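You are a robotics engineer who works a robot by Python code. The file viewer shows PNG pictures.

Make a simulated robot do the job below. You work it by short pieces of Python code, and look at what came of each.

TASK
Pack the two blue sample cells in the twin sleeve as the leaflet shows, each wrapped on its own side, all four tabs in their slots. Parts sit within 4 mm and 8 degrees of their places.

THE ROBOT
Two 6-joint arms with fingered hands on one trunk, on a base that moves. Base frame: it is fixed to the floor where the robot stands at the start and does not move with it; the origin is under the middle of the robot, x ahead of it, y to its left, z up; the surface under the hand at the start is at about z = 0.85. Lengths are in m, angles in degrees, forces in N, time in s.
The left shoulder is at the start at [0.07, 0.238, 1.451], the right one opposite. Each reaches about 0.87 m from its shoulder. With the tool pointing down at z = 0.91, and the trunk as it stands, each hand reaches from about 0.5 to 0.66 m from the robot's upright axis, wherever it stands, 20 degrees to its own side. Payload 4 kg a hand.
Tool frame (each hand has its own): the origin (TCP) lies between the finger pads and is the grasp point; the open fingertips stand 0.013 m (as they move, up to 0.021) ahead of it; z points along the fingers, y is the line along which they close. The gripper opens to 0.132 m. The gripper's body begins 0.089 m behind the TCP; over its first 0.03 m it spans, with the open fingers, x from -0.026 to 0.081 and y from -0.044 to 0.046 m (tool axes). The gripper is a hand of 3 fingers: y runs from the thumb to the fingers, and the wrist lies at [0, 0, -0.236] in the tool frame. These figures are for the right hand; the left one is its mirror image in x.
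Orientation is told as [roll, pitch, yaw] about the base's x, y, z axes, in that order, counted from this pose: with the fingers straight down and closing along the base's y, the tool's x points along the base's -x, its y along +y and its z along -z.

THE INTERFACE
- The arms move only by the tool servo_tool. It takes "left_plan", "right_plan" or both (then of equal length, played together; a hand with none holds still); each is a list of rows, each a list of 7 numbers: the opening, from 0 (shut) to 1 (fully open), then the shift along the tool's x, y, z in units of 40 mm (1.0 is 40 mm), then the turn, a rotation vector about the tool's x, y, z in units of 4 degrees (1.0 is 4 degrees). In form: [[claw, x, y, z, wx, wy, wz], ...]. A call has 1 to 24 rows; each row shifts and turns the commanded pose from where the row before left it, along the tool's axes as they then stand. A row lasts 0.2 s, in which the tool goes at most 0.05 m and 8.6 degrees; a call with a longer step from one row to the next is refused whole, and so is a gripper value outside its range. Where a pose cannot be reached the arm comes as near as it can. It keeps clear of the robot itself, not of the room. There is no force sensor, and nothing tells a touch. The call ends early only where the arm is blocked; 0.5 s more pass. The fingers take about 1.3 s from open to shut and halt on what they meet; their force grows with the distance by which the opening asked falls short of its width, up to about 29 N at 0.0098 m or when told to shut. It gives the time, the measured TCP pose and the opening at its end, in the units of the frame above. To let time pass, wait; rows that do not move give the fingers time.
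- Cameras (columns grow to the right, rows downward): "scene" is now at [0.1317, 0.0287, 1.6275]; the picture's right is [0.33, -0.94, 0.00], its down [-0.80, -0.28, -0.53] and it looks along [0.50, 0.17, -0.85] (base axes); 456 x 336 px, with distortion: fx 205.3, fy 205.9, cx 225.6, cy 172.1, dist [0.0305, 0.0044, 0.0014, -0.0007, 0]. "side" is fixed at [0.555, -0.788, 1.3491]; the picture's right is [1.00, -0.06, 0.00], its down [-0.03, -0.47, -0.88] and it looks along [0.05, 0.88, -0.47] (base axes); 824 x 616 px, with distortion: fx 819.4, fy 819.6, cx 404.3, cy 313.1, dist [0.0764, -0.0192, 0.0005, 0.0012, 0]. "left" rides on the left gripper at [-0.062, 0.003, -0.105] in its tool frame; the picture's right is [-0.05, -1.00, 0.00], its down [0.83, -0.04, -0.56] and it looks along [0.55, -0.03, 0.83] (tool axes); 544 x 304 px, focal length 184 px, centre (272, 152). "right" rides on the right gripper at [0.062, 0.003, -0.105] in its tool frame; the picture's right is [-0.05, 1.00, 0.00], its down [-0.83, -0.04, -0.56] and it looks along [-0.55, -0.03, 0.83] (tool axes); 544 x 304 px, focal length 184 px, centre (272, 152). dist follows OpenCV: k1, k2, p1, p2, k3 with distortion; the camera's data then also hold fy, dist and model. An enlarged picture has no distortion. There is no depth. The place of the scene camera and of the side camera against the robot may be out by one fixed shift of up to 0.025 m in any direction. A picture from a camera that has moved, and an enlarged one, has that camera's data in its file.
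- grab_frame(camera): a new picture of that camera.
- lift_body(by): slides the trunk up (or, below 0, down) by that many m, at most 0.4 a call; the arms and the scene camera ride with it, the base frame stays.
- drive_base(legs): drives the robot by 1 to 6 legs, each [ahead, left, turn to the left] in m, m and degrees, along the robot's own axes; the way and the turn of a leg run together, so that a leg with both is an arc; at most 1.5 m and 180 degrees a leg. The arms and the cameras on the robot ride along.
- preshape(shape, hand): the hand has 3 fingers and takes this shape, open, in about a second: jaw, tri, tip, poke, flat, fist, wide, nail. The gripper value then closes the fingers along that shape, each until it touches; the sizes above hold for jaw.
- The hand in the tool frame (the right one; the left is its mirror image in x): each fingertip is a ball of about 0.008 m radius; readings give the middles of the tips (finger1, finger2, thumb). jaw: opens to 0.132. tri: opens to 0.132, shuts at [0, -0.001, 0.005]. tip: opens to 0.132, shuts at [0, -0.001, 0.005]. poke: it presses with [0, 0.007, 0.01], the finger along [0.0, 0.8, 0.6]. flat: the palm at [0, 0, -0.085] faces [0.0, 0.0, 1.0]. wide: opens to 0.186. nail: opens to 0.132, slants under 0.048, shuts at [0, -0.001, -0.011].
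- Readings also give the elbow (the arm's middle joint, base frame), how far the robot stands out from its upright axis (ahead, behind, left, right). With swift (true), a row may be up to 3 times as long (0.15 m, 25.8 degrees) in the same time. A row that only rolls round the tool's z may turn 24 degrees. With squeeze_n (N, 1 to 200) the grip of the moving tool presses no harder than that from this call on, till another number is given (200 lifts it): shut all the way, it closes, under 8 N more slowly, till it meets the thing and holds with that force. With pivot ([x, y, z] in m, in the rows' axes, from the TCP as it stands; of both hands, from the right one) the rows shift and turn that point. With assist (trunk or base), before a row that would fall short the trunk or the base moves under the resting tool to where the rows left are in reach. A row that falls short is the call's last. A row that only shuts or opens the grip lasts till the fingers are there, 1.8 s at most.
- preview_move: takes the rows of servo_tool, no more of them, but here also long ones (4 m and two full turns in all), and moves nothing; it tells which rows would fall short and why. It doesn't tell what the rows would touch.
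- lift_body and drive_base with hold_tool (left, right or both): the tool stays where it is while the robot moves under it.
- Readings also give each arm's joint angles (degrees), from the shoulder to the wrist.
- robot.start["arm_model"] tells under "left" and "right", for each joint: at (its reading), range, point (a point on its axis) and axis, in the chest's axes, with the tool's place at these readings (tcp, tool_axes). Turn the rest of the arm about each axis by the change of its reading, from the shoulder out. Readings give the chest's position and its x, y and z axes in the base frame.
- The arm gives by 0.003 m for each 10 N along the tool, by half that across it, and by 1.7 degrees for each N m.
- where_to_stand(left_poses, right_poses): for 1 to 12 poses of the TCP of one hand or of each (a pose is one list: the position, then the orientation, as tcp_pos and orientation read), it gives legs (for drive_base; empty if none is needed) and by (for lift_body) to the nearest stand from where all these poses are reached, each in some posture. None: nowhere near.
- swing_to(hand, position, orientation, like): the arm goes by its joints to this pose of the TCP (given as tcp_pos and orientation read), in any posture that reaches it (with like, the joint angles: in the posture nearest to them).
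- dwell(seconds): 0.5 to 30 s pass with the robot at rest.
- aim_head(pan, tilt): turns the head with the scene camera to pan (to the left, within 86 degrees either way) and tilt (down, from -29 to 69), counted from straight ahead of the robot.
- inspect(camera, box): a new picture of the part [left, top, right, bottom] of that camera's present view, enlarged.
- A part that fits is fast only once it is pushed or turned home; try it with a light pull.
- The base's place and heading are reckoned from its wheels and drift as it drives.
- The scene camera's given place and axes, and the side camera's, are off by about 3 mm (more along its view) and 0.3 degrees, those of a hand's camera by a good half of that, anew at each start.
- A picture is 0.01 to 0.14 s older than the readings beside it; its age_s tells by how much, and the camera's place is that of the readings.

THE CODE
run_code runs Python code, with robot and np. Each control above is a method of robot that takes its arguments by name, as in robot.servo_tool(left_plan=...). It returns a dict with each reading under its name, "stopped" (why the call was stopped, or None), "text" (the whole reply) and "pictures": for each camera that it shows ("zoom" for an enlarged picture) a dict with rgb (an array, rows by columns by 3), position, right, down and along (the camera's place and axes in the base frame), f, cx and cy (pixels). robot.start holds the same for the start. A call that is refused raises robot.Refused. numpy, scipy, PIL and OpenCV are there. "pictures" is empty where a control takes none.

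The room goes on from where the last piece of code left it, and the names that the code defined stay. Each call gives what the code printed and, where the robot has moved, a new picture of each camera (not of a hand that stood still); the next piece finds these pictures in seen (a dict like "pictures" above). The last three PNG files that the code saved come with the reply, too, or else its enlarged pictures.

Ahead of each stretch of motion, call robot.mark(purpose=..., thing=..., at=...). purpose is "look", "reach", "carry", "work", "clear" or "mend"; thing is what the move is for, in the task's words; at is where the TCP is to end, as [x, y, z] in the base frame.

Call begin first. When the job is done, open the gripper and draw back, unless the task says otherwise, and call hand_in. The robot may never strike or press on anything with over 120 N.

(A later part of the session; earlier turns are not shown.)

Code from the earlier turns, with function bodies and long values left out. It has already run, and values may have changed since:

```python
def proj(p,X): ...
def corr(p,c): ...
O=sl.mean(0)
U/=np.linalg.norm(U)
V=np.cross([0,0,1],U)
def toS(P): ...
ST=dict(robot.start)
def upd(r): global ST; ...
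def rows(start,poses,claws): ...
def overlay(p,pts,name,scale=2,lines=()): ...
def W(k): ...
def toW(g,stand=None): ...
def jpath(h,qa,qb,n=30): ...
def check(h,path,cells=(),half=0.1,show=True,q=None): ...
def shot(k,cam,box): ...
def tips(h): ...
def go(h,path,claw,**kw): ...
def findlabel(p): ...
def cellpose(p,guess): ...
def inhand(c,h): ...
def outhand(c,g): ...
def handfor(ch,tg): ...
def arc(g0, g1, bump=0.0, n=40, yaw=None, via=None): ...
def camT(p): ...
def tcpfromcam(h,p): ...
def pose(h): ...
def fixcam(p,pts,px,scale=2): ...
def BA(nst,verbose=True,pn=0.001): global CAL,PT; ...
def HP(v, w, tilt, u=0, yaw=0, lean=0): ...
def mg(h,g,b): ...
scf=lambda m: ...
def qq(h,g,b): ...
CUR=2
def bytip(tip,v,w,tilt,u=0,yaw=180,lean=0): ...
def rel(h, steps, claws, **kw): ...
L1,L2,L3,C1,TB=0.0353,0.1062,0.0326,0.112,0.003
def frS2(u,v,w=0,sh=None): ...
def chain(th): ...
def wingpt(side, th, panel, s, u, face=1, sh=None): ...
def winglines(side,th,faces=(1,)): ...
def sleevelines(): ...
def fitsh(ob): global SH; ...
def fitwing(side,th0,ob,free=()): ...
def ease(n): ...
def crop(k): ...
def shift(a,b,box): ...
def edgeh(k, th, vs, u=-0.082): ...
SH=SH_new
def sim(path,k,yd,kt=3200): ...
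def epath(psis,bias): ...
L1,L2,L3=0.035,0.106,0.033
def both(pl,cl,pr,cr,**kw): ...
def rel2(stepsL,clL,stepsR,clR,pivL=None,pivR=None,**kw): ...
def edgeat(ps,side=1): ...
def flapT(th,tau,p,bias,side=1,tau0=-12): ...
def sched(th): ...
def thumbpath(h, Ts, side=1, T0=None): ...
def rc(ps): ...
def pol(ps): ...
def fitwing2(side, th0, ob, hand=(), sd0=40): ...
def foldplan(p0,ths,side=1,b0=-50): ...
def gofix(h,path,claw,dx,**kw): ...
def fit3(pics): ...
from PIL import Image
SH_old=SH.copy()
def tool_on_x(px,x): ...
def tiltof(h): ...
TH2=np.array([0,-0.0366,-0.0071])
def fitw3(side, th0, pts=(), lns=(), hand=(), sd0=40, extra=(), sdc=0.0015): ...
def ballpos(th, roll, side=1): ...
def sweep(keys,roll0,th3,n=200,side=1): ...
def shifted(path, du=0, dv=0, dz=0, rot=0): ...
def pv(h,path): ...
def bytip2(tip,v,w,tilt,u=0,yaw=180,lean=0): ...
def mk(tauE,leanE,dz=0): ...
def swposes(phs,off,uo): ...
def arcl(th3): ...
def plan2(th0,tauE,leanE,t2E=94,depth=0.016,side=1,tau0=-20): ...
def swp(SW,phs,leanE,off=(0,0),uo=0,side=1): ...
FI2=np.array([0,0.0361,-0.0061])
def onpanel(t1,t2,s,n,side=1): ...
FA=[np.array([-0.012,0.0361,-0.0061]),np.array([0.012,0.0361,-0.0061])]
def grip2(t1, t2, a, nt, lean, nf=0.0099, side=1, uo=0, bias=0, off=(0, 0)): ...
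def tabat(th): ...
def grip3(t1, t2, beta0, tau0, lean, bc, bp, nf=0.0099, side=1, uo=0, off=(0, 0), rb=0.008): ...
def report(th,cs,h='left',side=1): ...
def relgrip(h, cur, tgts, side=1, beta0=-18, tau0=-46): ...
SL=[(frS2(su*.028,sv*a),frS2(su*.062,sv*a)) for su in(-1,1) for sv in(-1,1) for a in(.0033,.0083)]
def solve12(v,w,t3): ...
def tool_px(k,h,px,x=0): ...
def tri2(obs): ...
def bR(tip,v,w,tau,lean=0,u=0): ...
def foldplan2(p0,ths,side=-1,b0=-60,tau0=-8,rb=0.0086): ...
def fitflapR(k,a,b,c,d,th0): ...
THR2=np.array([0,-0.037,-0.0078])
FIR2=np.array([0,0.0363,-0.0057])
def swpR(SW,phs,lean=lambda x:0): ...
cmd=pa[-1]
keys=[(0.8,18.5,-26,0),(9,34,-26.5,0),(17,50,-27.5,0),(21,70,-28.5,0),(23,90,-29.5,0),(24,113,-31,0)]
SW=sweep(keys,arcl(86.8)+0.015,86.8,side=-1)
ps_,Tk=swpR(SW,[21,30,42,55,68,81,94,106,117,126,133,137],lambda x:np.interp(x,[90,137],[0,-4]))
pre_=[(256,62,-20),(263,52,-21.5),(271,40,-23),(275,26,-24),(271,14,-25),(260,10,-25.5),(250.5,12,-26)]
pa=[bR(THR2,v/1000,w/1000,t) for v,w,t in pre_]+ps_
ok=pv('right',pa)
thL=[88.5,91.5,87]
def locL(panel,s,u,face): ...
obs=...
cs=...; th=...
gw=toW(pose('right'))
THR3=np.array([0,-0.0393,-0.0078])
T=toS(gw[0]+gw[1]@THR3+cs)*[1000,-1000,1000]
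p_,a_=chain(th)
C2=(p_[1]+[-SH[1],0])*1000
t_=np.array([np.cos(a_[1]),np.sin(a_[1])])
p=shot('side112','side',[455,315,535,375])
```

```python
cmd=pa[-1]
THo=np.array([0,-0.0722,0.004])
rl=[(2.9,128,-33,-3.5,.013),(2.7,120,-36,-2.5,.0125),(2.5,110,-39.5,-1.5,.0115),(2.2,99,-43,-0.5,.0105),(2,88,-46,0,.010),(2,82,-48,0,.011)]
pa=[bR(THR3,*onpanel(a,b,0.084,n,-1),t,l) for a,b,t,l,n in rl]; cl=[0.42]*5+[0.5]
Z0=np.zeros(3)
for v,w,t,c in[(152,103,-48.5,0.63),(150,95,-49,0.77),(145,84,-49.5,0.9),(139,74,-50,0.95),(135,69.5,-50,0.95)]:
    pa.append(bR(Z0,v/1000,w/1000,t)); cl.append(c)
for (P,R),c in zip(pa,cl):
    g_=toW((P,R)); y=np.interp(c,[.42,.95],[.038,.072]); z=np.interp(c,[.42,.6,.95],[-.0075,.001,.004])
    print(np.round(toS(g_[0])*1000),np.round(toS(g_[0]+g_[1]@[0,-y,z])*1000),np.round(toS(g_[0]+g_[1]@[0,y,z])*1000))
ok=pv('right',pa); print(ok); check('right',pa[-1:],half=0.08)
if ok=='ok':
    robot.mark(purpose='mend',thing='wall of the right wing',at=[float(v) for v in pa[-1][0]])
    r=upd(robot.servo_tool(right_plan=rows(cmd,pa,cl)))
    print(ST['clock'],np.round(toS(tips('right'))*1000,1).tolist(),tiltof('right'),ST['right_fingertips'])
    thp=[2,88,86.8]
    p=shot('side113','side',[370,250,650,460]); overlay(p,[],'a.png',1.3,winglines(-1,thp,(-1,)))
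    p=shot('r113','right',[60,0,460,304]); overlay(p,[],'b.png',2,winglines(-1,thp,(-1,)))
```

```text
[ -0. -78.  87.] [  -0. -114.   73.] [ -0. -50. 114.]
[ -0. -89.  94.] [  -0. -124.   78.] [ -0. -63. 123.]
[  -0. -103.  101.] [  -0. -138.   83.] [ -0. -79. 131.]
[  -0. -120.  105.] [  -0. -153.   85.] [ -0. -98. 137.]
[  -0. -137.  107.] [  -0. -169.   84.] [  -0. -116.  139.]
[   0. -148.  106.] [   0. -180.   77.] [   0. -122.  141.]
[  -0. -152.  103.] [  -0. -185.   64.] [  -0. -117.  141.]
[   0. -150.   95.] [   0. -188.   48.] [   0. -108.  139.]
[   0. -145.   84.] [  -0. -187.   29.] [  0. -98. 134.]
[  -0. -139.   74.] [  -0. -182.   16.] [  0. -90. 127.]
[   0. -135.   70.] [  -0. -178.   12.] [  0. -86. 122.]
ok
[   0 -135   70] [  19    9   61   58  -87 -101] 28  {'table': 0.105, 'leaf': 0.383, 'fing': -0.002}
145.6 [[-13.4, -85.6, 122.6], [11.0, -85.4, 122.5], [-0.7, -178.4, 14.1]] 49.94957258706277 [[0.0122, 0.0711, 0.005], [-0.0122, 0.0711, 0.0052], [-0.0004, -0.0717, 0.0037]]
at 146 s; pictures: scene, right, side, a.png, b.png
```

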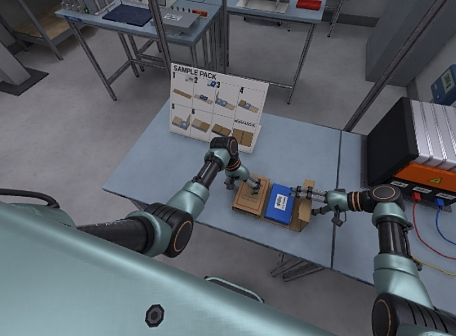

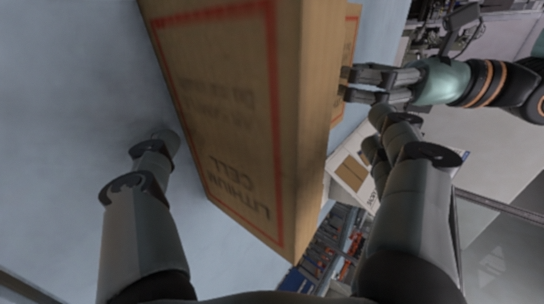

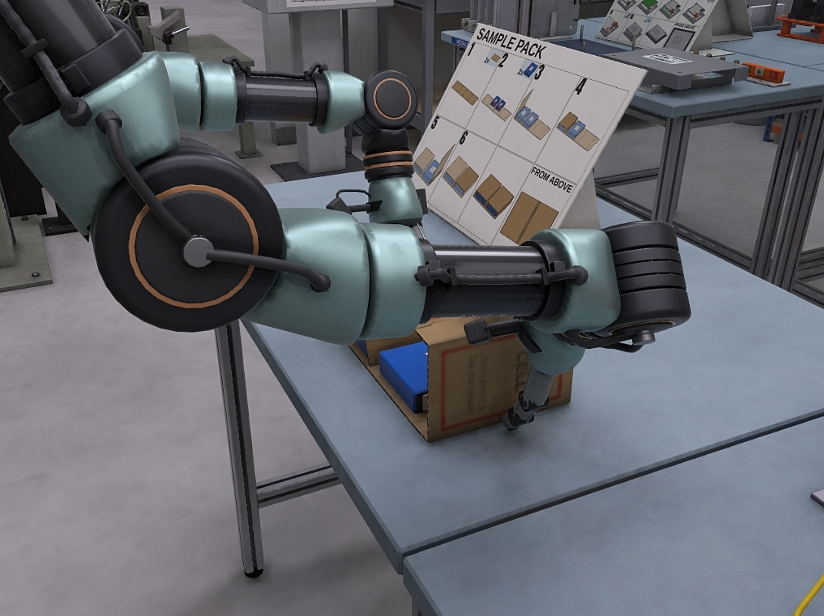

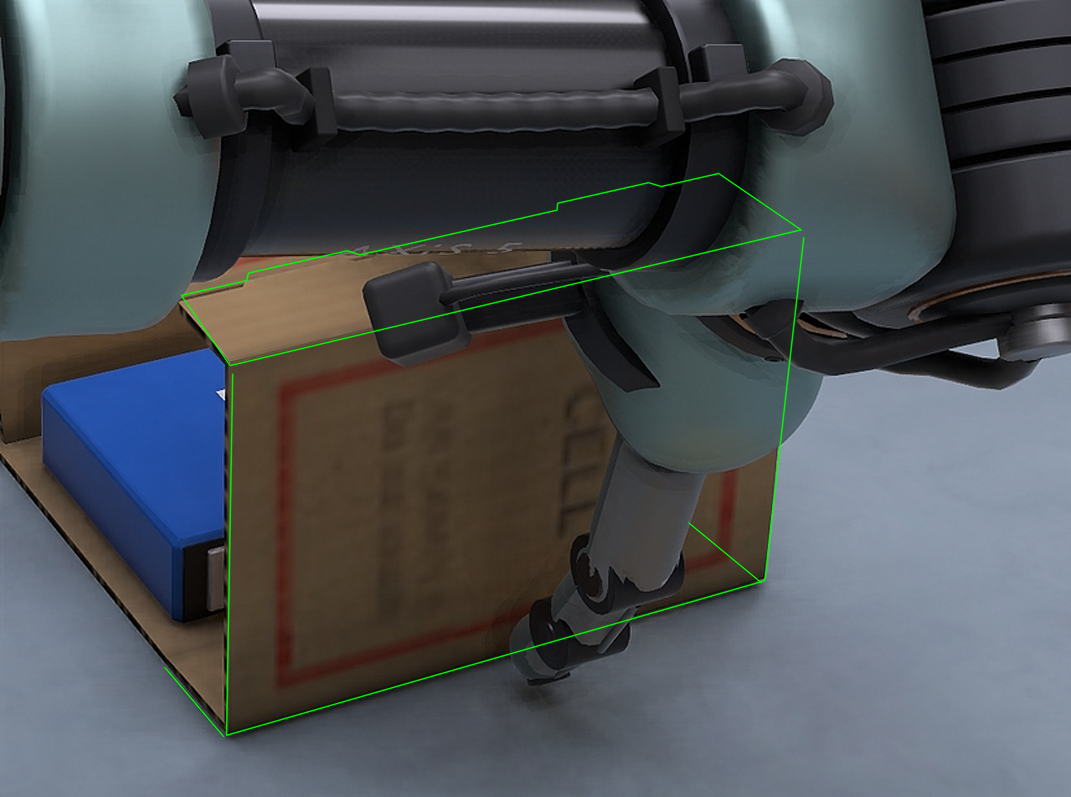

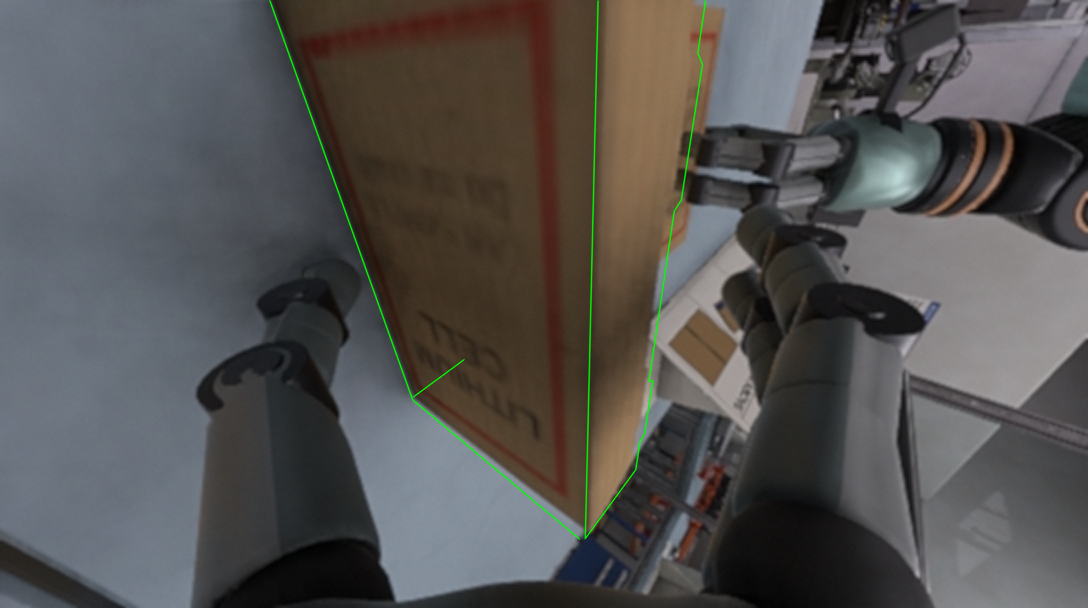

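```python
th,cs=fitw3(-1,[2,88,86.8],[('side113',(2,0,-0.082,-1),(229,733)),('side113',(2,0,0.082,-1),(765,578)),('side113',(2,L2,-0.082,-1),(231,372)),('side113',(3,L3,-0.079,-1),(181,299)),('r113',(2,0,0.082,-1),(413,395)),('r113',(2,L2,0.082,-1),(587,530)),('r113',(3,L3,0.079,-1),(635,467))],[('r113',(2,0,-0.03,-1),(2,0,0.08,-1),(269,0))],hand=('r113',),sd0=[40,40,3])
p=shot('side114','side',[485,395,545,440]); overlay(p,[],'a.png',1.3,winglines(-1,th,(-1,)))
p=shot('r114','right',[130,110,230,190]); pc=corr(p,np.r_[cs,0,0,0]); overlay(pc,tips('right')+cs,'b.png',2,winglines(-1,th,(-1,)))
print(np.round(toS(tips('right')+cs)*1000,1))
```

```text
th [ 2.5 88.  88.8] sd [0.4 0.5 0.7] rms 1.34 chain [[112.0, -1.5], [147.0, 0.0], [146.0, 106.0], [113.0, 106.4]] tab [110.  106.5] cam [ 2.1 -0.4 -0.2] [0.8 0.6 0.5]
  res [-1.6  0.9 -0.   1.2 -0.  -0.8 -1.1 -1.  -0.1  1.4 -2.7  2.7  0.6 -2.8  1.8]
[[ -11.3  -86.   122.5]
 [  13.1  -85.7  122.3]
 [   1.4 -178.8   14. ]]
at 146 s; pictures: a.png, b.png
```

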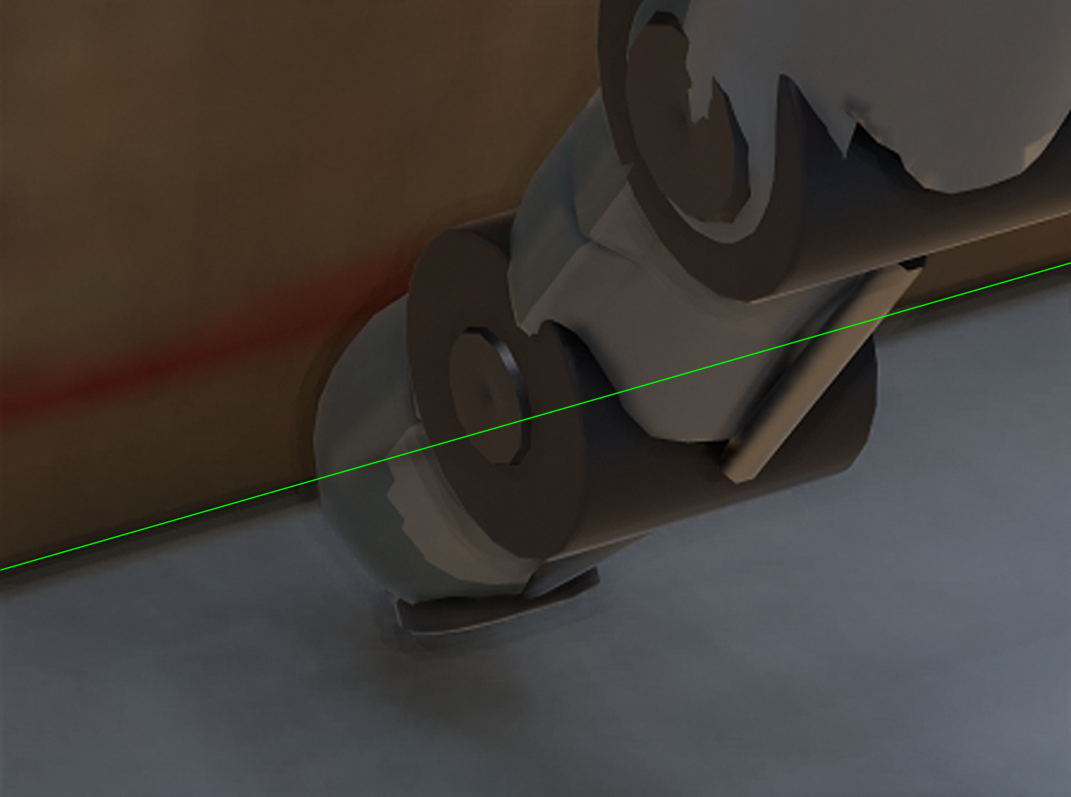

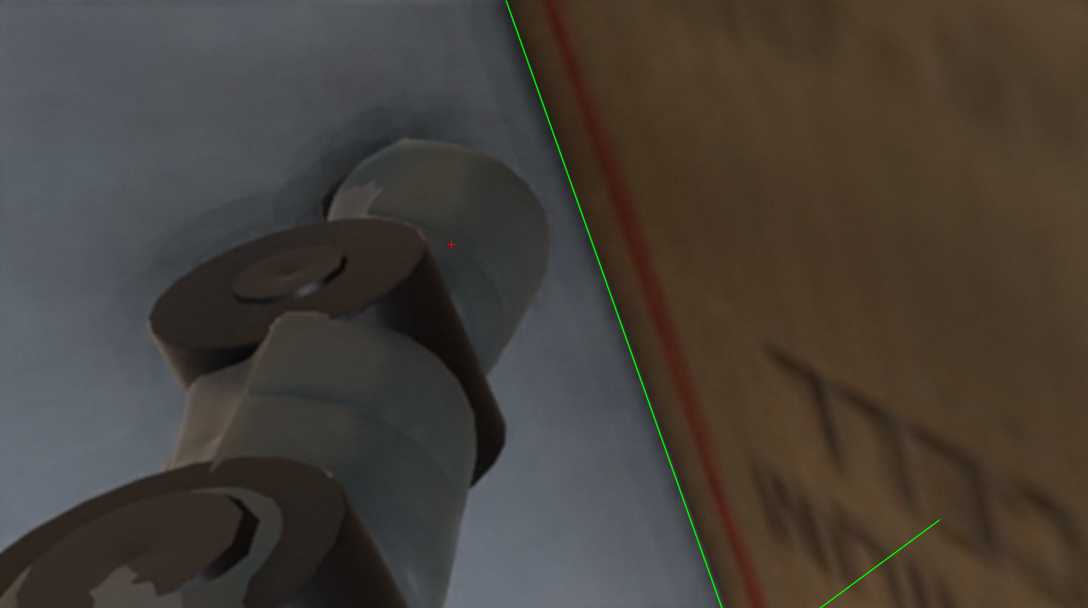

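```python
X,res=tri2([(pc,np.array((441,243))/2),(W('side114'),np.array((465,445))/1.3)]); gw=toW(pose('right'))
T0=toS(X); THo=gw[1].T@(X-gw[0]); print(np.round(T0*1000,1),res,'tool',np.round(THo*1000,1))
THo[0]=0
def low(t1,tau,bc,bp,t2=90,s0=0.0085):
    s=s0-0.0083*np.radians((t1+t2-90.5)-(tau+50)); a=np.radians(t1)
    T=onpanel(t1,t2,s,0.0098,-1)-bc*np.array([np.cos(a),np.sin(a)])+bp*np.array([-np.sin(a),np.cos(a)])
    return T,s
K=[(2.5,-50,-.004,.0005,88),(2.5,-50,.001,0,88),(2.5,-50,.0052,0,88.5),(4,-49.5,.0056,.0012,89),(8,-48,.0058,.002,90),(14,-46,.0058,.0023,90.5),(21,-43.5,.0058,.0024,91),(28,-41,.0058,.0024,91.5),(35,-38.5,.0058,.0024,92),(41,-36.5,.0058,.0024,92),(44,-35.5,.0058,.0024,92)]
pa=[]
for t1,tau,bc,bp,t2 in K:
    T,s=low(t1,tau,bc,bp,t2); pa.append(bR(THo,T[0],T[1],tau)); print(t1,np.round(T*1000,1),round(s*1000,1))
ok=pv('right',pa); print(ok)
if ok=='ok':
    robot.mark(purpose='work',thing='wall of the right wing',at=[float(v) for v in pa[-1][0]])
    r=go('right',pa,0.95); print(ST['right_fingertips'])
    thp=[44,92,87]
    p=shot('side115','side',[340,270,600,465]); overlay(p,[],'a.png',1.3,winglines(-1,thp,(-1,)))
    p=shot('r115','right',[60,0,460,304]); overlay(p,[],'b.png',2,winglines(-1,thp,(-1,)))
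    p=shot('sc115','scene',[228,170,318,240]); overlay(p,[],'c.png',2,winglines(-1,thp,(-1,))+winglines(1,thL,(-1,)))
```

```text
[  -0.3 -179.5   14.5] [0.83, 0.83] tool [ -0.8 -72.1   2.6]
2.5 [174.    9.3] 8.5
2.5 [169.    8.6] 8.5
2.5 [164.8   8.4] 8.4
4 [163.9  10.5] 8.2
8 [162.6  13.5] 7.7
14 [160.8  17.1] 7.1
21 [158.4  20.7] 6.3
28 [155.8  24. ] 5.6
35 [152.8  27. ] 4.9
41 [150.   29.3] 4.3
44 [148.6  30.3] 4.0
ok
right t 148.3 S [  0.6 -92.4  72.7] err [ 0.6 -1.1 -1.7] [-0.4  0.  -0.2] w 0.1251 q [ 16.  -1.  74.  34. -90. -90.]
  tips [[-10.9, -30.6, 108.9], [13.1, -31.3, 109.3], [0.3, -147.4, 28.4]]
[[0.0118, 0.0714, 0.0059], [-0.0122, 0.0711, 0.0052], [0.0001, -0.0704, 0.0046]]
at 148 s; pictures: scene, right, side, a.png, b.png, c.png
```

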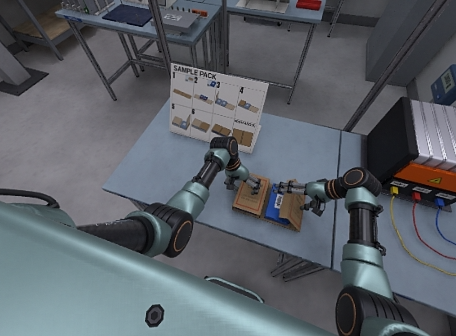

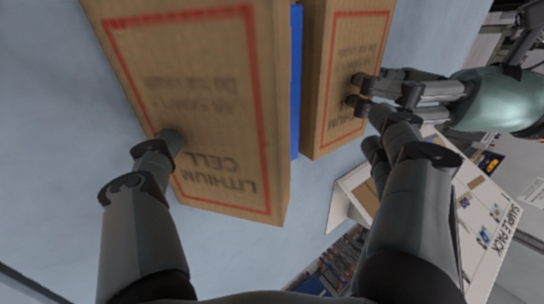

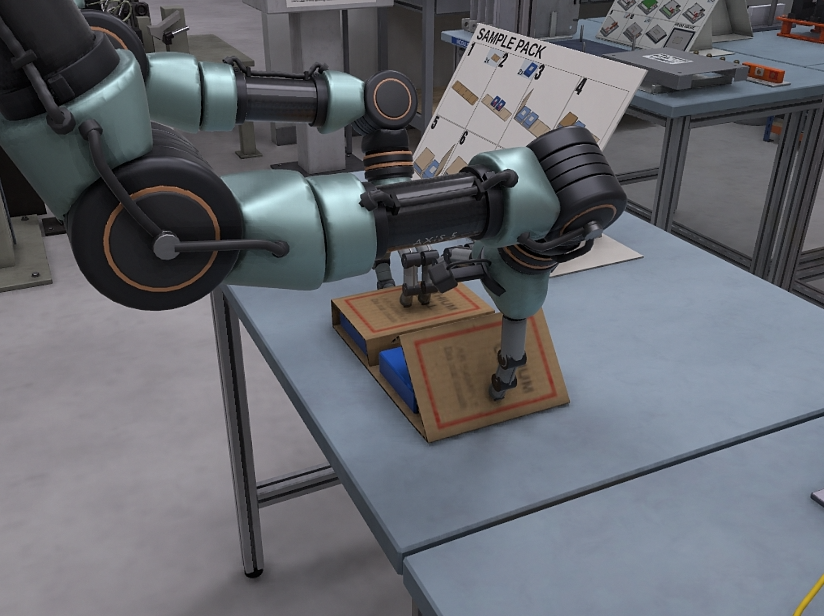

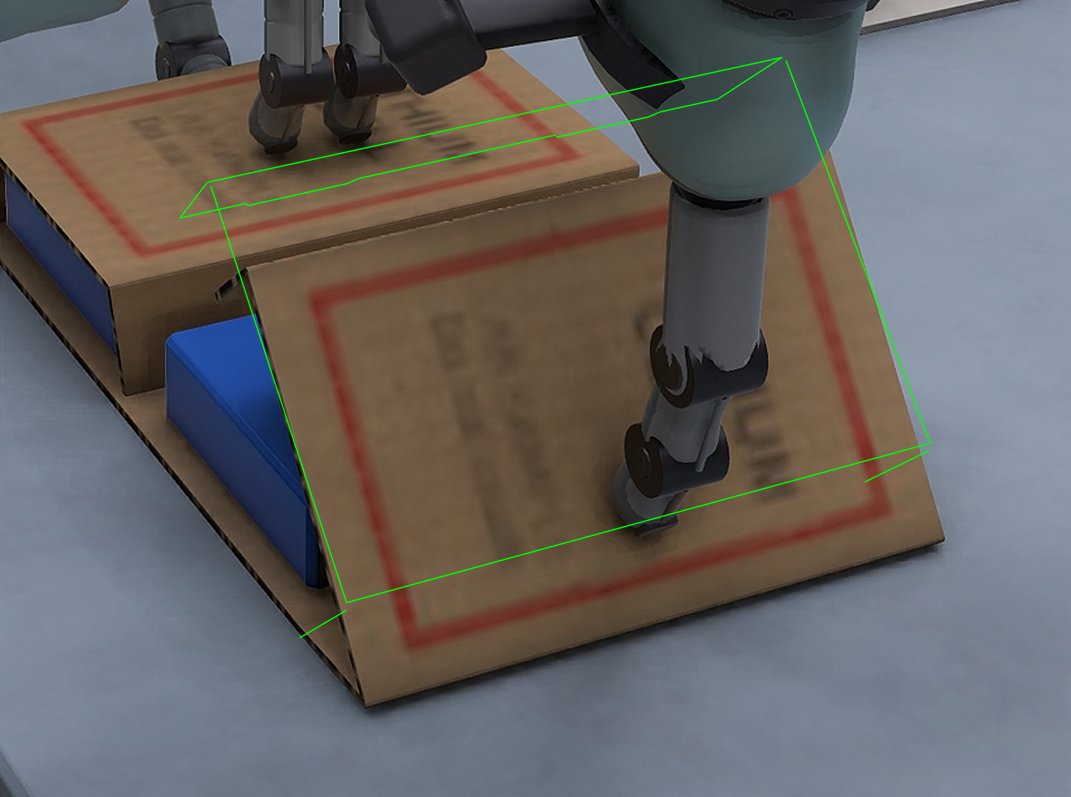

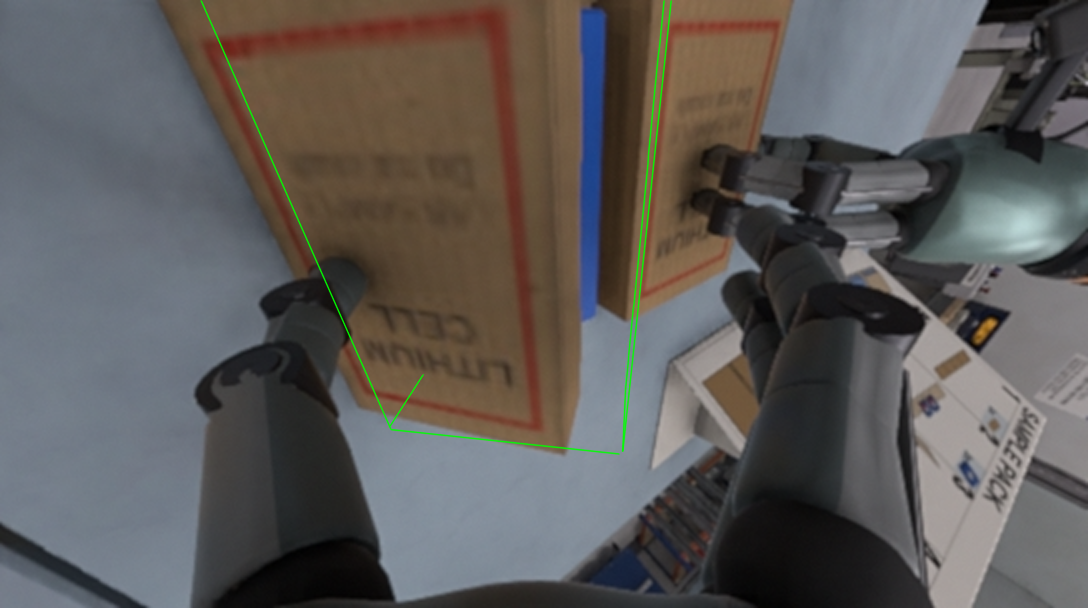

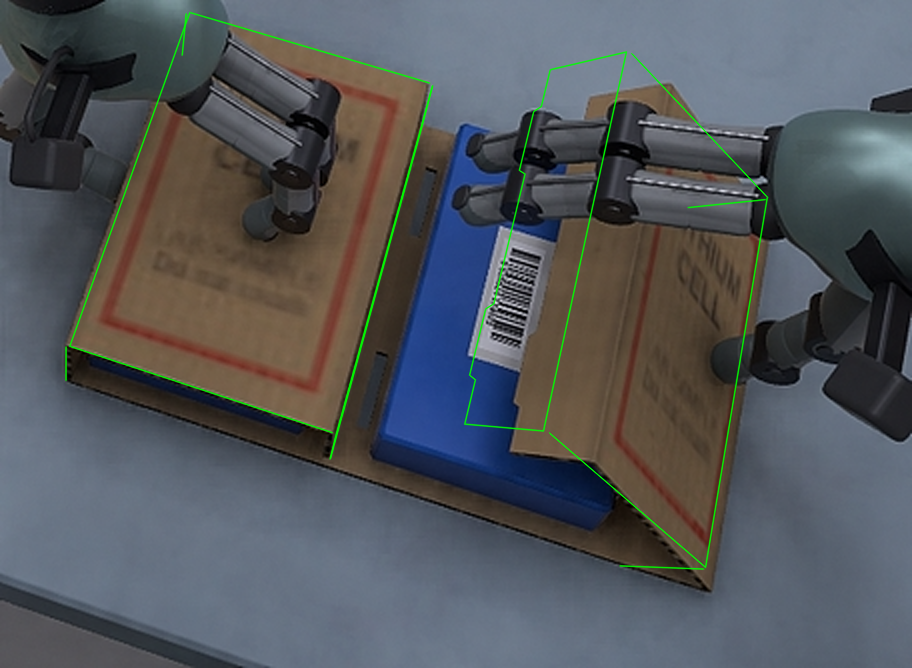

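```python
SH_now=SH.copy(); SH=SH_old.copy()
try:
    fitwing(1,np.array([6,22,6.]),[('sc45',(3,L3,-.079),(190,365)),('sc45',(3,0,-.082),(266,414)),('sc45',(2,0,-.082),(484,534)),('sc45',(2,0,.082),(603,213)),('l46',(3,L3,.079),(677,520)),('l46',(3,0,.082),(597,480)),('l45',(3,L3,-.029),(679,171)),('l45',(3,L3,.029),(628,459))],free=['l46','l45'])
    fitwing(1,np.array([6,33,3.]),[('sc46',(3,L3,-.079),(247,391)),('sc46',(3,0,-.082),(305,440)),('sc46',(2,0,-.082),(478,548)),('sc46',(2,0,.082),(585,268)),('sc46',(3,L3,-.029),(293,297))])
    fitwing(1,np.array([6,50,0.]),[('l52',(3,L3,.079),(633,549)),('l52',(3,L3,-.029),(697,263)),('l52',(3,L3,-.061),(731,100)),('l52',(3,L3,.029),(655,450)),('l52',(2,0,-.082),(441,7)),('sc52',(2,0,-.082),(478,594))],free=['l52'])
finally:
    SH=SH_now
p=shot('side116','side',[395,395,455,450]); overlay(p,[],'a.png',1.3,winglines(-1,[2.5,125,87],(-1,)))
p=shot('sc116','scene',[275,205,310,235]); overlay(p,[],'b.png',2)
overlay(W('side113'),[],'c.png',1.3,[(frS2(u,v,w),frS2(u2,v2,w2)) for (u,v,w),(u2,v2,w2) in[((-.074,-.0134,0),(-.074,-.1044,0)),((-.074,-.1044,0),(-.074,-.1044,.027)),((-.074,-.0134,.027),(-.074,-.1044,.027)),((-.082,-.112,0),(.082,-.112,0))]])
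```

```text
th [ 6.  23.7 -2.7] sd [1.2 1.5 1.8] rms 1.43 chain [[112.0, -1.5], [146.8, 2.2], [238.9, 54.7], [268.3, 69.6]] [1.8 2.3 0.9 1.3 0.6 0.6]
th [ 7.9 30.6  1.8] sd [1.2 1.6 3.2] rms 1.38 chain [[112.0, -1.5], [146.7, 3.3], [229.7, 69.2], [254.8, 90.6]] []
th [ 5.2 52.  -0.3] sd [ 1.9  9.1 34.3] rms 0.62 chain [[112.0, -1.5], [146.9, 1.6], [204.4, 90.7], [222.4, 118.3]] [ 0.6 -0.2  0.1]
at 148 s; pictures: a.png, b.png, c.png
```

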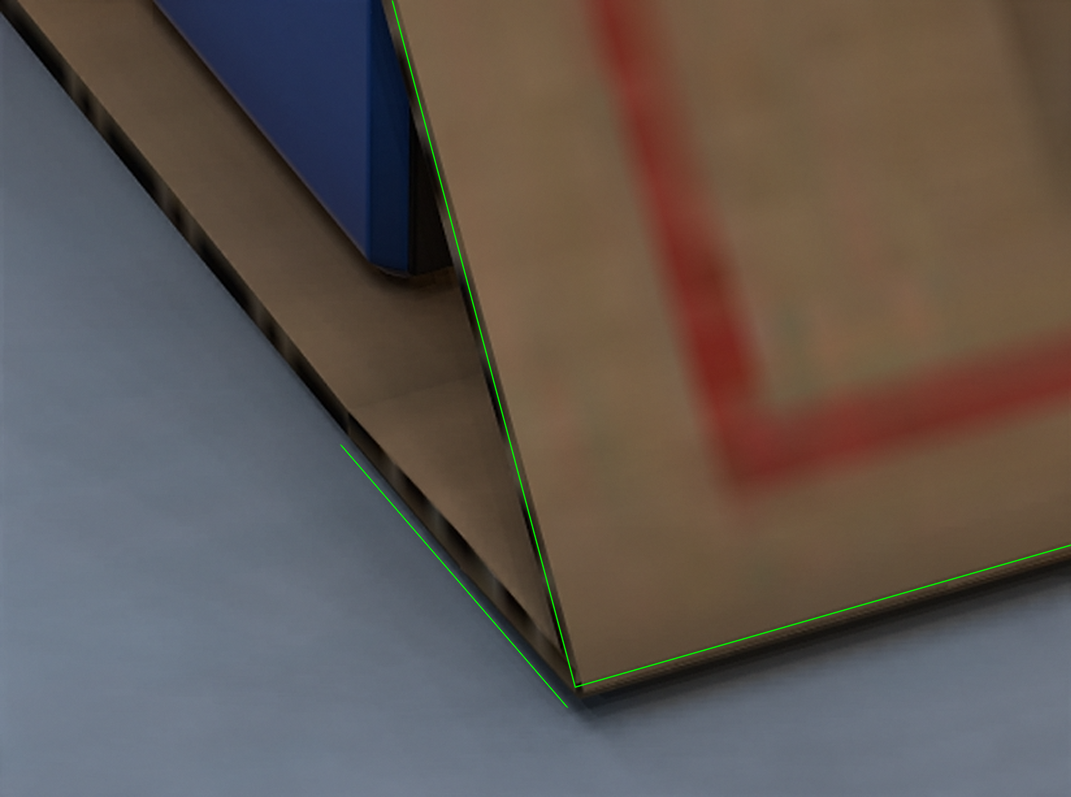

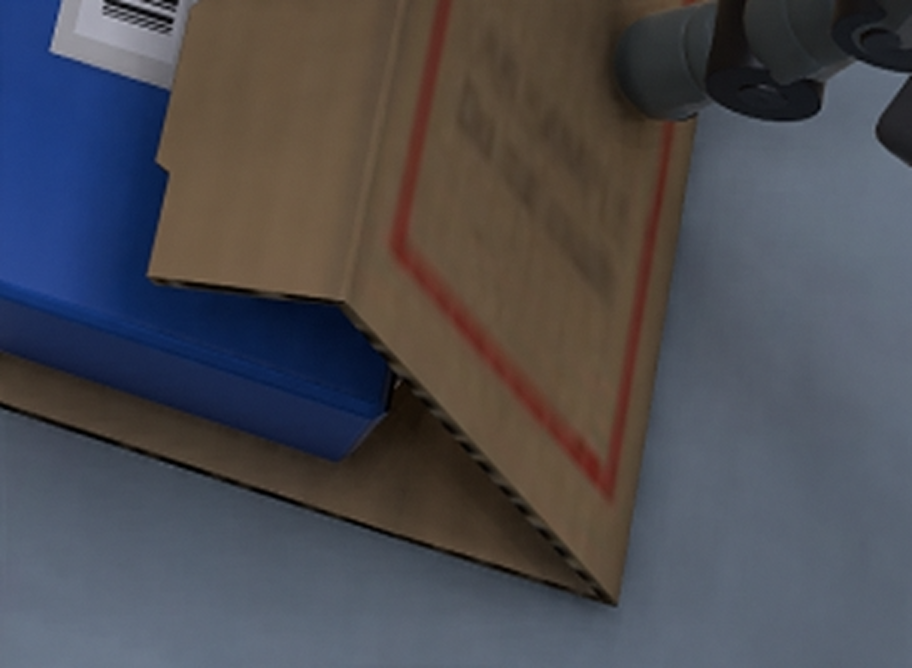

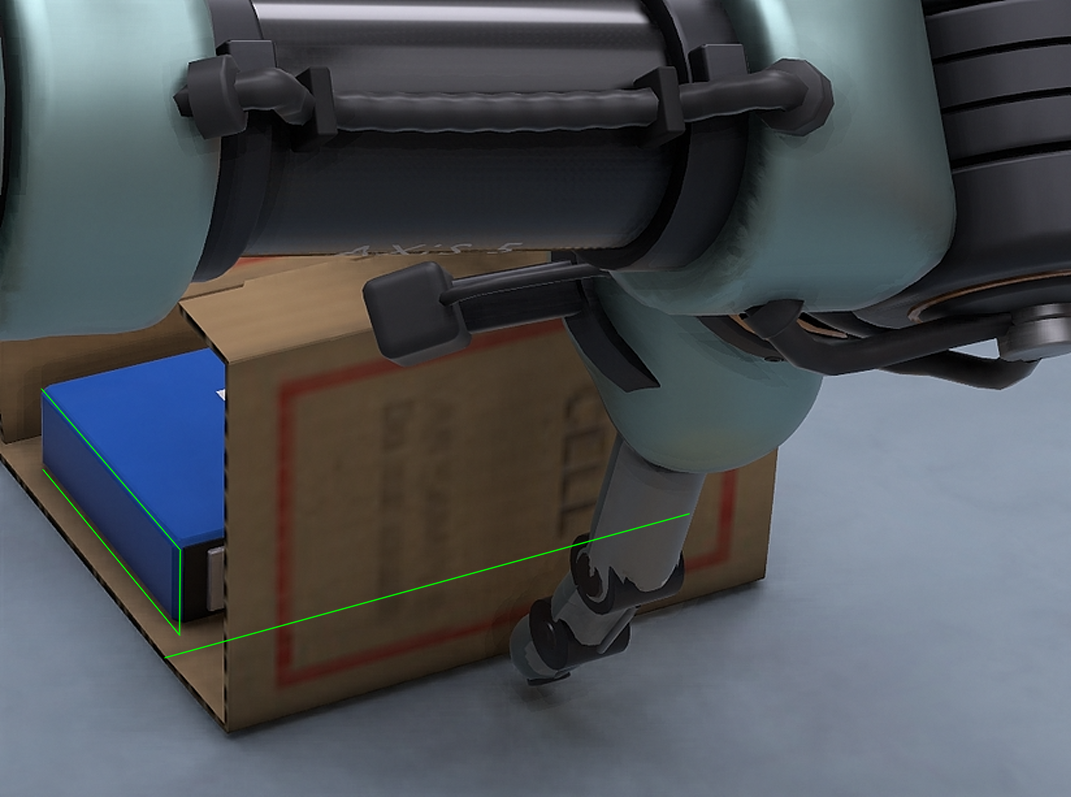

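```python
import linecache
print(TH2,FI2,FA,THR2,THR3,FIR2,THo,SH)
shot('a','side',[340,270,600,465]); shot('b','scene',[200,130,360,280])
```

```text
[ 0.     -0.0366 -0.0071] [ 0.      0.0361 -0.0061] [array([-0.012 ,  0.0361, -0.0061]), array([ 0.012 ,  0.0361, -0.0061])] [ 0.     -0.037  -0.0078] [ 0.     -0.0393 -0.0078] [ 0.      0.0363 -0.0057] [ 0.     -0.0721  0.0026] [ 0.0005 -0.0133 -0.0046]
at 148 s; pictures: 827_zoom.png, 828_zoom.png
```

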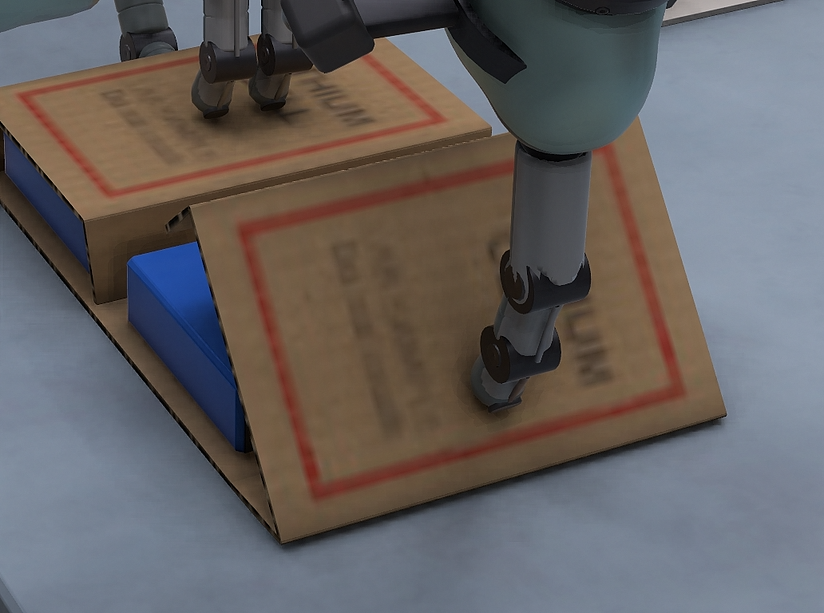

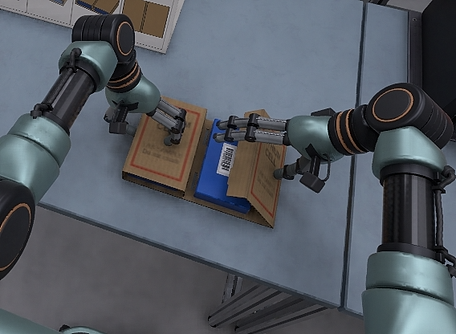

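```python
for cam in ['side','right']:
    p=robot.grab_frame(camera=cam)['pictures'][cam]
    Image.fromarray(p['rgb']).resize((p['rgb'].shape[1]*(1 if cam=='side' else 2),p['rgb'].shape[0]*(1 if cam=='side' else 2)),Image.LANCZOS).save(cam+'_now.png')
print({k:v for k,v in ST.items() if k not in('text','arm_model','pictures')})
print(U,V,O,CAL['D'][CUR])
print(ST['text'])
```

```text
{'stopped': None, 'clock': 148.3, 'left_tcp_pos': [0.6187, 0.0865, 0.8778], 'left_orientation': [23.8, -3.4, -160.8], 'left_grip_width': 0.0546, 'left_shape': 'nail', 'left_fingertips': [[-0.0125, 0.035, -0.0057], [0.0119, 0.0358, -0.0061], [-0.0002, -0.0364, -0.0083]], 'left_joint angles': [20.4, -8.3, 0.0, 62.0, 16.2, -85.3, -89.4], 'left_elbow': [0.3021, 0.0934, 1.1656], 'right_tcp_pos': [0.6777, -0.069, 0.9277], 'right_orientation': [35.1, 0.1, 20.5], 'right_grip_width': 0.1251, 'right_shape': 'nail', 'right_fingertips': [[0.0118, 0.0714, 0.0059], [-0.0122, 0.0711, 0.0052], [0.0001, -0.0704, 0.0046]], 'right_joint angles': [15.6, -1.0, 0.0, 74.5, 34.2, -89.8, -89.6], 'right_elbow': [0.4275, -0.313, 1.1526], 'trunk travel left (down, up)': [-0.897, 0.043], 'robot x, y, heading': [0.172, -0.1608, 20.7], 'stands out': [0.559, 0.266, 0.299, 0.294], 'chest position': [0.1764, -0.1588, 1.4504], 'chest axes': [[0.9354, 0.3535, -0.0019], [-0.3535, 0.9354, 0.0003], [0.0019, 0.0004, 1.0]], 'head pan, tilt': [19.3, 58.0], "left joints allow a turn about the tool's z of": [80.0, -260.0], "right joints allow a turn about the tool's z of": [260.0, -80.0], 'left hand out of reach, approached as far as the arm can': "row 18 (row 18: the arm would meet the robot's body; short by 0.006 m and 1.0 degrees)", 'taken': ''}
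[ 0.9296  0.3686 -0.    ] [-0.3686  0.9296  0.    ] [0.6371 0.025  0.8539] [-0.0064  0.0066  0.0152]
clock: 148.3
left_tcp_pos: [0.6187, 0.0865, 0.8778]
left_orientation: [23.8, -3.4, -160.8]
left_grip_width: 0.0546
left_shape: nail
left_fingertips: [[-0.0125, 0.035, -0.0057], [0.0119, 0.0358, -0.0061], [-0.0002, -0.0364, -0.0083]]
left_joint angles: [20.4, -8.3, 0.0, 62.0, 16.2, -85.3, -89.4]
left_elbow: [0.3021, 0.0934, 1.1656]
right_tcp_pos: [0.6777, -0.069, 0.9277]
right_orientation: [35.1, 0.1, 20.5]
right_grip_width: 0.1251
right_shape: nail
right_fingertips: [[0.0118, 0.0714, 0.0059], [-0.0122, 0.0711, 0.0052], [0.0001, -0.0704, 0.0046]]
right_joint angles: [15.6, -1.0, 0.0, 74.5, 34.2, -89.8, -89.6]
right_elbow: [0.4275, -0.313, 1.1526]
right joints allow a turn about the tool's z of: [260.0, -80.0]
trunk travel left (down, up): [-0.897, 0.043]
robot x, y, heading: [0.172, -0.1608, 20.7]
stands out: [0.559, 0.266, 0.299, 0.294]
chest position: [0.1764, -0.1588, 1.4504]
chest axes: [[0.9354, 0.3535, -0.0019], [-0.3535, 0.9354, 0.0003], [0.0019, 0.0004, 1.0]]
head pan, tilt: [19.3, 58.0]
at 148 s; pictures: side_now.png, right_now.png
```

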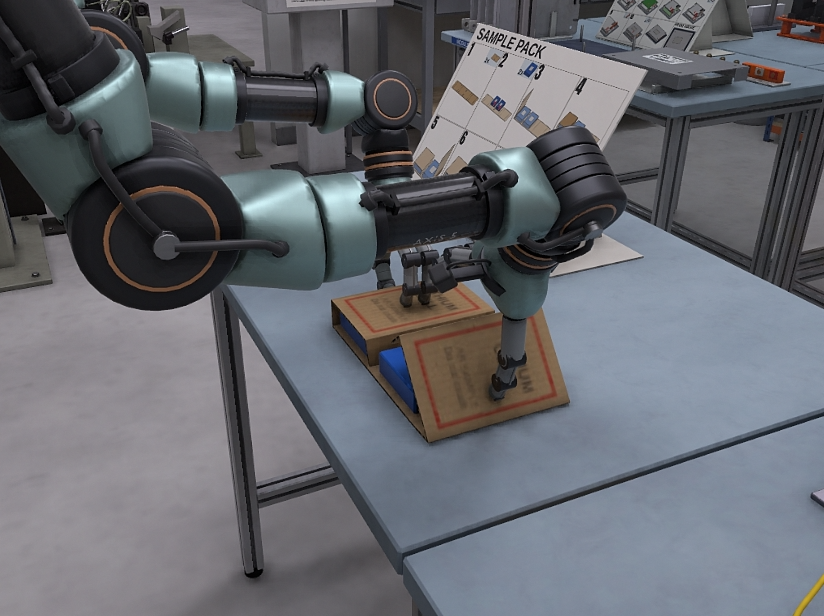

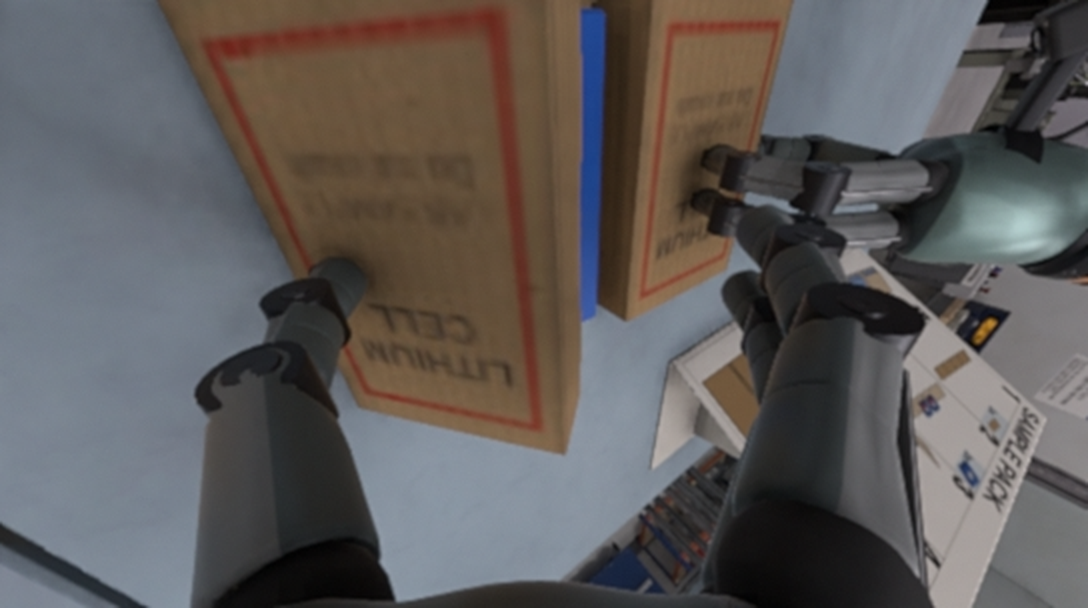

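```python
MID=np.array([0,-0.0005,0.0045])
def pinch(t1,t2,s=0.058,lean=60,u=-0.062,n=0):
    q=onpanel(t1,t2,s,n,-1); return bR(MID,q[0],q[1],t1+t2-90,lean,u)
def handpts(g,claw):
    P,R=toW(g); hw=0.008+0.066*claw; pts=[]
    for sy,xs in((1,(-0.012,0.012)),(-1,(0,))):
        for x in xs:
            ch=np.array([[x,sy*hw,0.005],[x,sy*(hw+0.002),-0.02],[x,sy*(0.5*hw+0.03),-0.055],[x,sy*0.03,-0.095]])
            for a,b,r in zip(ch[:-1],ch[1:],(0.0085,0.011,0.011)):
                for t in np.linspace(0,1,5): pts.append((P+R@(a+t*(b-a)),r,'f' if sy>0 else 't'))
    for y in np.linspace(-0.02,0.02,3):
        for z in(-0.11,-0.14,-0.18): pts.append((P+R@np.array([0,y,z]),0.028 if z>-0.12 else 0.036,'palm'))
    for y in(-0.012,0.012): pts.append((P+R@np.array([0.064,y,-0.105]),0.019,'cam'))
    return pts
def wingclear(g,claw,th,side=-1):
    p,a=chain(th); sh=np.array([side*SH[1],0]); out={}
    segs={'panel':(p[1]+sh,p[2]+sh),'flap':(p[2]+sh,p[3]+sh+0.003*np.array([np.cos(a[2]),np.sin(a[2])]))}
    for X,r,nm in handpts(g,claw):
        u,v,w=toS(X); q=np.array([side*v,w])
        for k,(A,B) in segs.items():
            t=np.clip((q-A)@(B-A)/((B-A)@(B-A)),0,1); d=np.hypot(np.linalg.norm(q-A-t*(B-A)),max(abs(u)-0.082,0))-r-0.0015
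            out[k+'-'+nm]=min(out.get(k+'-'+nm,9),d)
        d=np.linalg.norm([max(abs(u)-0.074,0),max(abs(q[0]-0.0722)-0.0455,0),max(w-0.027,0)])-r; out['cell']=min(out.get('cell',9),d)
        d=np.hypot(max(-0.165-u,0),w+0.003)-r; out['table']=min(out.get('table',9),d)
    return {k:int(round(v*1000)) for k,v in out.items() if v<0.02}
g0=pose('right'); print(toS(toW(g0)[0]), (g0[0]-pa[-1][0])*1000)
for le in(50,60,70):
    print('lean',le)
    for t in[(2.5,88),(5,105),(25,105),(50,98),(70,90),(80,85)]:
        g=pinch(*t,lean=le); print(' ',t,np.round(toS(toW(g)[0])*1000),wingclear(g,0.02,[*t,87]))
    path=[bR(THo,0.176,0.033,-30),bR(MID,0.150,0.072,-10,25,-0.035)]+[pinch(*t,lean=le) for t in[(2.5,88),(5,105),(25,105),(50,98),(70,90),(80,85)]]
    print(robot.preview_move(right_plan=rows(g0,path,0.5))['text'][:700])
    check('right',path)
```

```text
[ 0.0006 -0.0924  0.0727] [ 0.9776 -0.7767 -1.6577]
lean 50
  (2.5, 88) [ -65. -159.   61.] {'panel-f': -1, 'flap-f': 1, 'panel-t': -2, 'flap-t': 19}
  (5, 105) [ -65. -139.   59.] {'panel-f': -1, 'flap-f': 1, 'cell': 15, 'panel-t': -2, 'flap-t': 19}
  (25, 105) [ -65. -118.   60.] {'panel-f': -1, 'flap-f': 1, 'cell': 9, 'panel-t': -2, 'flap-t': 19}
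  (50, 98) [-65. -96.  57.] {'panel-f': -1, 'flap-f': 1, 'cell': 7, 'panel-t': -2, 'flap-t': 19}
  (70, 90) [-65. -80.  52.] {'panel-f': -1, 'flap-f': 1, 'cell': 3, 'panel-t': -2, 'flap-t': 19}
  (80, 85) [-65. -72.  48.] {'panel-f': -1, 'flap-f': 1, 'cell': 1, 'table': 14, 'panel-t': -2, 'flap-t': 19}
right hand would fall short: row 3, 4, 5, 6, 7, 8 (row 3: the arm would meet the robot's body; short by 0.035 m and 28.0 degrees; no clear posture reaches the last pose from here; it does with the base 0.0 m ahead and 0.3 to the left; with assist the robot looks for a place from which the rows are in reach)
right fingertips at the last pose, as now bent (base frame): [[0.602, -0.066, 0.83], [0.609, -0.044, 0.836], [0.619, -0.09, 0.969]]
[   0 -115   71] [ 16  -1  76  29 -91 -89] 22  {'table': 0.133, 'leaf': 0.35, 'fing': 0.011}
[ -37 -150   76] [ -9 -11 106   0 -72 -92] 12  {'table': 0.133, 'leaf': 0.404, 'fing': 0.044}
[ -65 -159   61] [ -27  -18  105   -9  -27 -100] 5  {'table': 0.096, 'leaf': 0.428, 'fing': 0.041}
[ -65 -139   59] [-27 -30  98 -57 -20 -81] -7  {'table': 0.089, 'leaf': 0.4, 'fing': 0.006}
[ -65 -118   60] [ -24  -35   85 -116  -28  -43] -12  {'table': 0.076, 'leaf': 0.373, 'fing': -0.022}
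[-65 -96  57] [ -16  -35   66 -136  -48  -35] -12  {'table': 0.056, 'leaf': 0.349, 'fing': -0.043}
[-65 -80  52] [  -6  -33   47 -140  -65  -35] -10  {'table': 0.036, 'leaf': 0.331, 'fing': -0.055}
[-65 -72  48] [   1  -31   33 -140  -74  -34] -8  {'table': 0.026, 'leaf': 0.323, 'fing': -0.061}
lean 60
  (2.5, 88) [ -66. -159.   60.] {'panel-f': -1, 'flap-f': 8, 'panel-t': -2}
  (5, 105) [ -66. -139.   58.] {'panel-f': -1, 'flap-f': 8, 'cell': 15, 'panel-t': -2}
  (25, 105) [ -66. -118.   59.] {'panel-f': -1, 'flap-f': 8, 'cell': 8, 'panel-t': -2}
  (50, 98) [-66. -96.  57.] {'panel-f': -1, 'flap-f': 8, 'cell': 7, 'panel-t': -2}
  (70, 90) [-66. -81.  52.] {'panel-f': -1, 'flap-f': 8, 'cell': 3, 'table': 17, 'panel-t': -2}
  (80, 85) [-66. -73.  48.] {'panel-f': -1, 'flap-f': 8, 'cell': 0, 'table': 11, 'panel-t': -2}
right hand would fall short: row 3, 4, 5, 6, 7, 8 (row 3: the arm would meet the robot's body; short by 0.036 m and 37.0 degrees; no clear posture reaches the last pose from here; it does with the base 0.212 m ahead and 0.212 to the left; with assist the robot looks for a place from which the rows are in reach)
right fingertips at the last pose, as now bent (base frame): [[0.604, -0.067, 0.83], [0.607, -0.043, 0.836], [0.619, -0.09, 0.969]]
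[   0 -115   71] [ 16  -1  76  29 -91 -89] 22  {'table': 0.133, 'leaf': 0.35, 'fing': 0.011}
[ -37 -150   76] [ -9 -11 106   0 -72 -92] 12  {'table': 0.133, 'leaf': 0.404, 'fing': 0.044}
[ -66 -159   60] [ -29  -16  100   -3  -10 -104] 7  {'table': 0.078, 'leaf': 0.43, 'fing': 0.039}
[ -66 -139   58] [-28 -25  94 -93  -9 -40] -2  {'table': 0.072, 'leaf': 0.406, 'fing': 0.004}
[ -66 -118   59] [ -26  -31   83 -139  -23  -17] -8  {'table': 0.063, 'leaf': 0.382, 'fing': -0.023}
[-66 -96  57] [ -19  -31   68 -149  -42  -22] -8  {'table': 0.046, 'leaf': 0.361, 'fing': -0.043}
[-66 -81  52] [ -12  -30   53 -151  -56  -28] -7  {'table': 0.03, 'leaf': 0.345, 'fing': -0.056}
[-66 -73  48] [  -8  -30   45 -151  -63  -30] -7  {'table': 0.021, 'leaf': 0.338, 'fing': -0.061}
lean 70
  (2.5, 88) [ -66. -159.   60.] {'panel-f': -1, 'flap-f': 15, 'panel-t': -1}
  (5, 105) [ -66. -139.   57.] {'panel-f': -1, 'flap-f': 15, 'cell': 14, 'panel-t': -1}
  (25, 105) [ -66. -118.   59.] {'panel-f': -1, 'flap-f': 15, 'cell': 7, 'panel-t': -1}
  (50, 98) [-66. -97.  56.] {'panel-f': -1, 'flap-f': 15, 'cell': 6, 'panel-t': -1}
  (70, 90) [-66. -81.  51.] {'panel-f': -1, 'flap-f': 15, 'cell': 3, 'table': 13, 'panel-t': -1}
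  (80, 85) [-66. -74.  48.] {'panel-f': -1, 'flap-f': 15, 'cell': 0, 'table': 8, 'panel-t': -1}
right hand would fall short: row 3, 4, 5, 6, 7, 8 (row 3: the arm would meet the robot's body; short by 0.037 m and 47.0 degrees; no clear posture reaches the last pose from here; it does with the base 0.0 m ahead and 0.2 to the left; with assist the robot looks for a place from which the rows are in reach)
right fingertips at the last pose, as now bent (base frame): [[0.606, -0.066, 0.83], [0.605, -0.043, 0.836], [0.619, -0.09, 0.969]]
[   0 -115   71] [ 16  -1  76  29 -91 -89] 22  {'table': 0.133, 'leaf': 0.35, 'fing': 0.011}
[ -37 -150   76] [ -9 -11 106   0 -72 -92] 12  {'table': 0.133, 'leaf': 0.404, 'fing': 0.044}
[ -66 -159   60] [-29 -14  92 -16   7 -88] 9  {'table': 0.058, 'leaf': 0.429, 'fing': 0.037}
[ -66 -139   57] [ -28  -20   87   14   14 -142] 3  {'table': 0.054, 'leaf': 0.408, 'fing': 0.003}
[ -66 -118   59] [ -25  -25   80   17   26 -169] -2  {'table': 0.048, 'leaf': 0.389, 'fing': -0.024}
[-66 -97  56] [ -21  -27   68   17   39 -187] -15  {'table': 0.036, 'leaf': 0.37, 'fing': -0.044}
[-66 -81  51] [ -16  -27   57   17   50 -197] -25  {'table': 0.023, 'leaf': 0.357, 'fing': -0.057}
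[-66 -74  48] [ -13  -27   51   17   55 -201] -29  {'table': 0.016, 'leaf': 0.35, 'fing': -0.062}
at 148 s; pictures: scene, side
```

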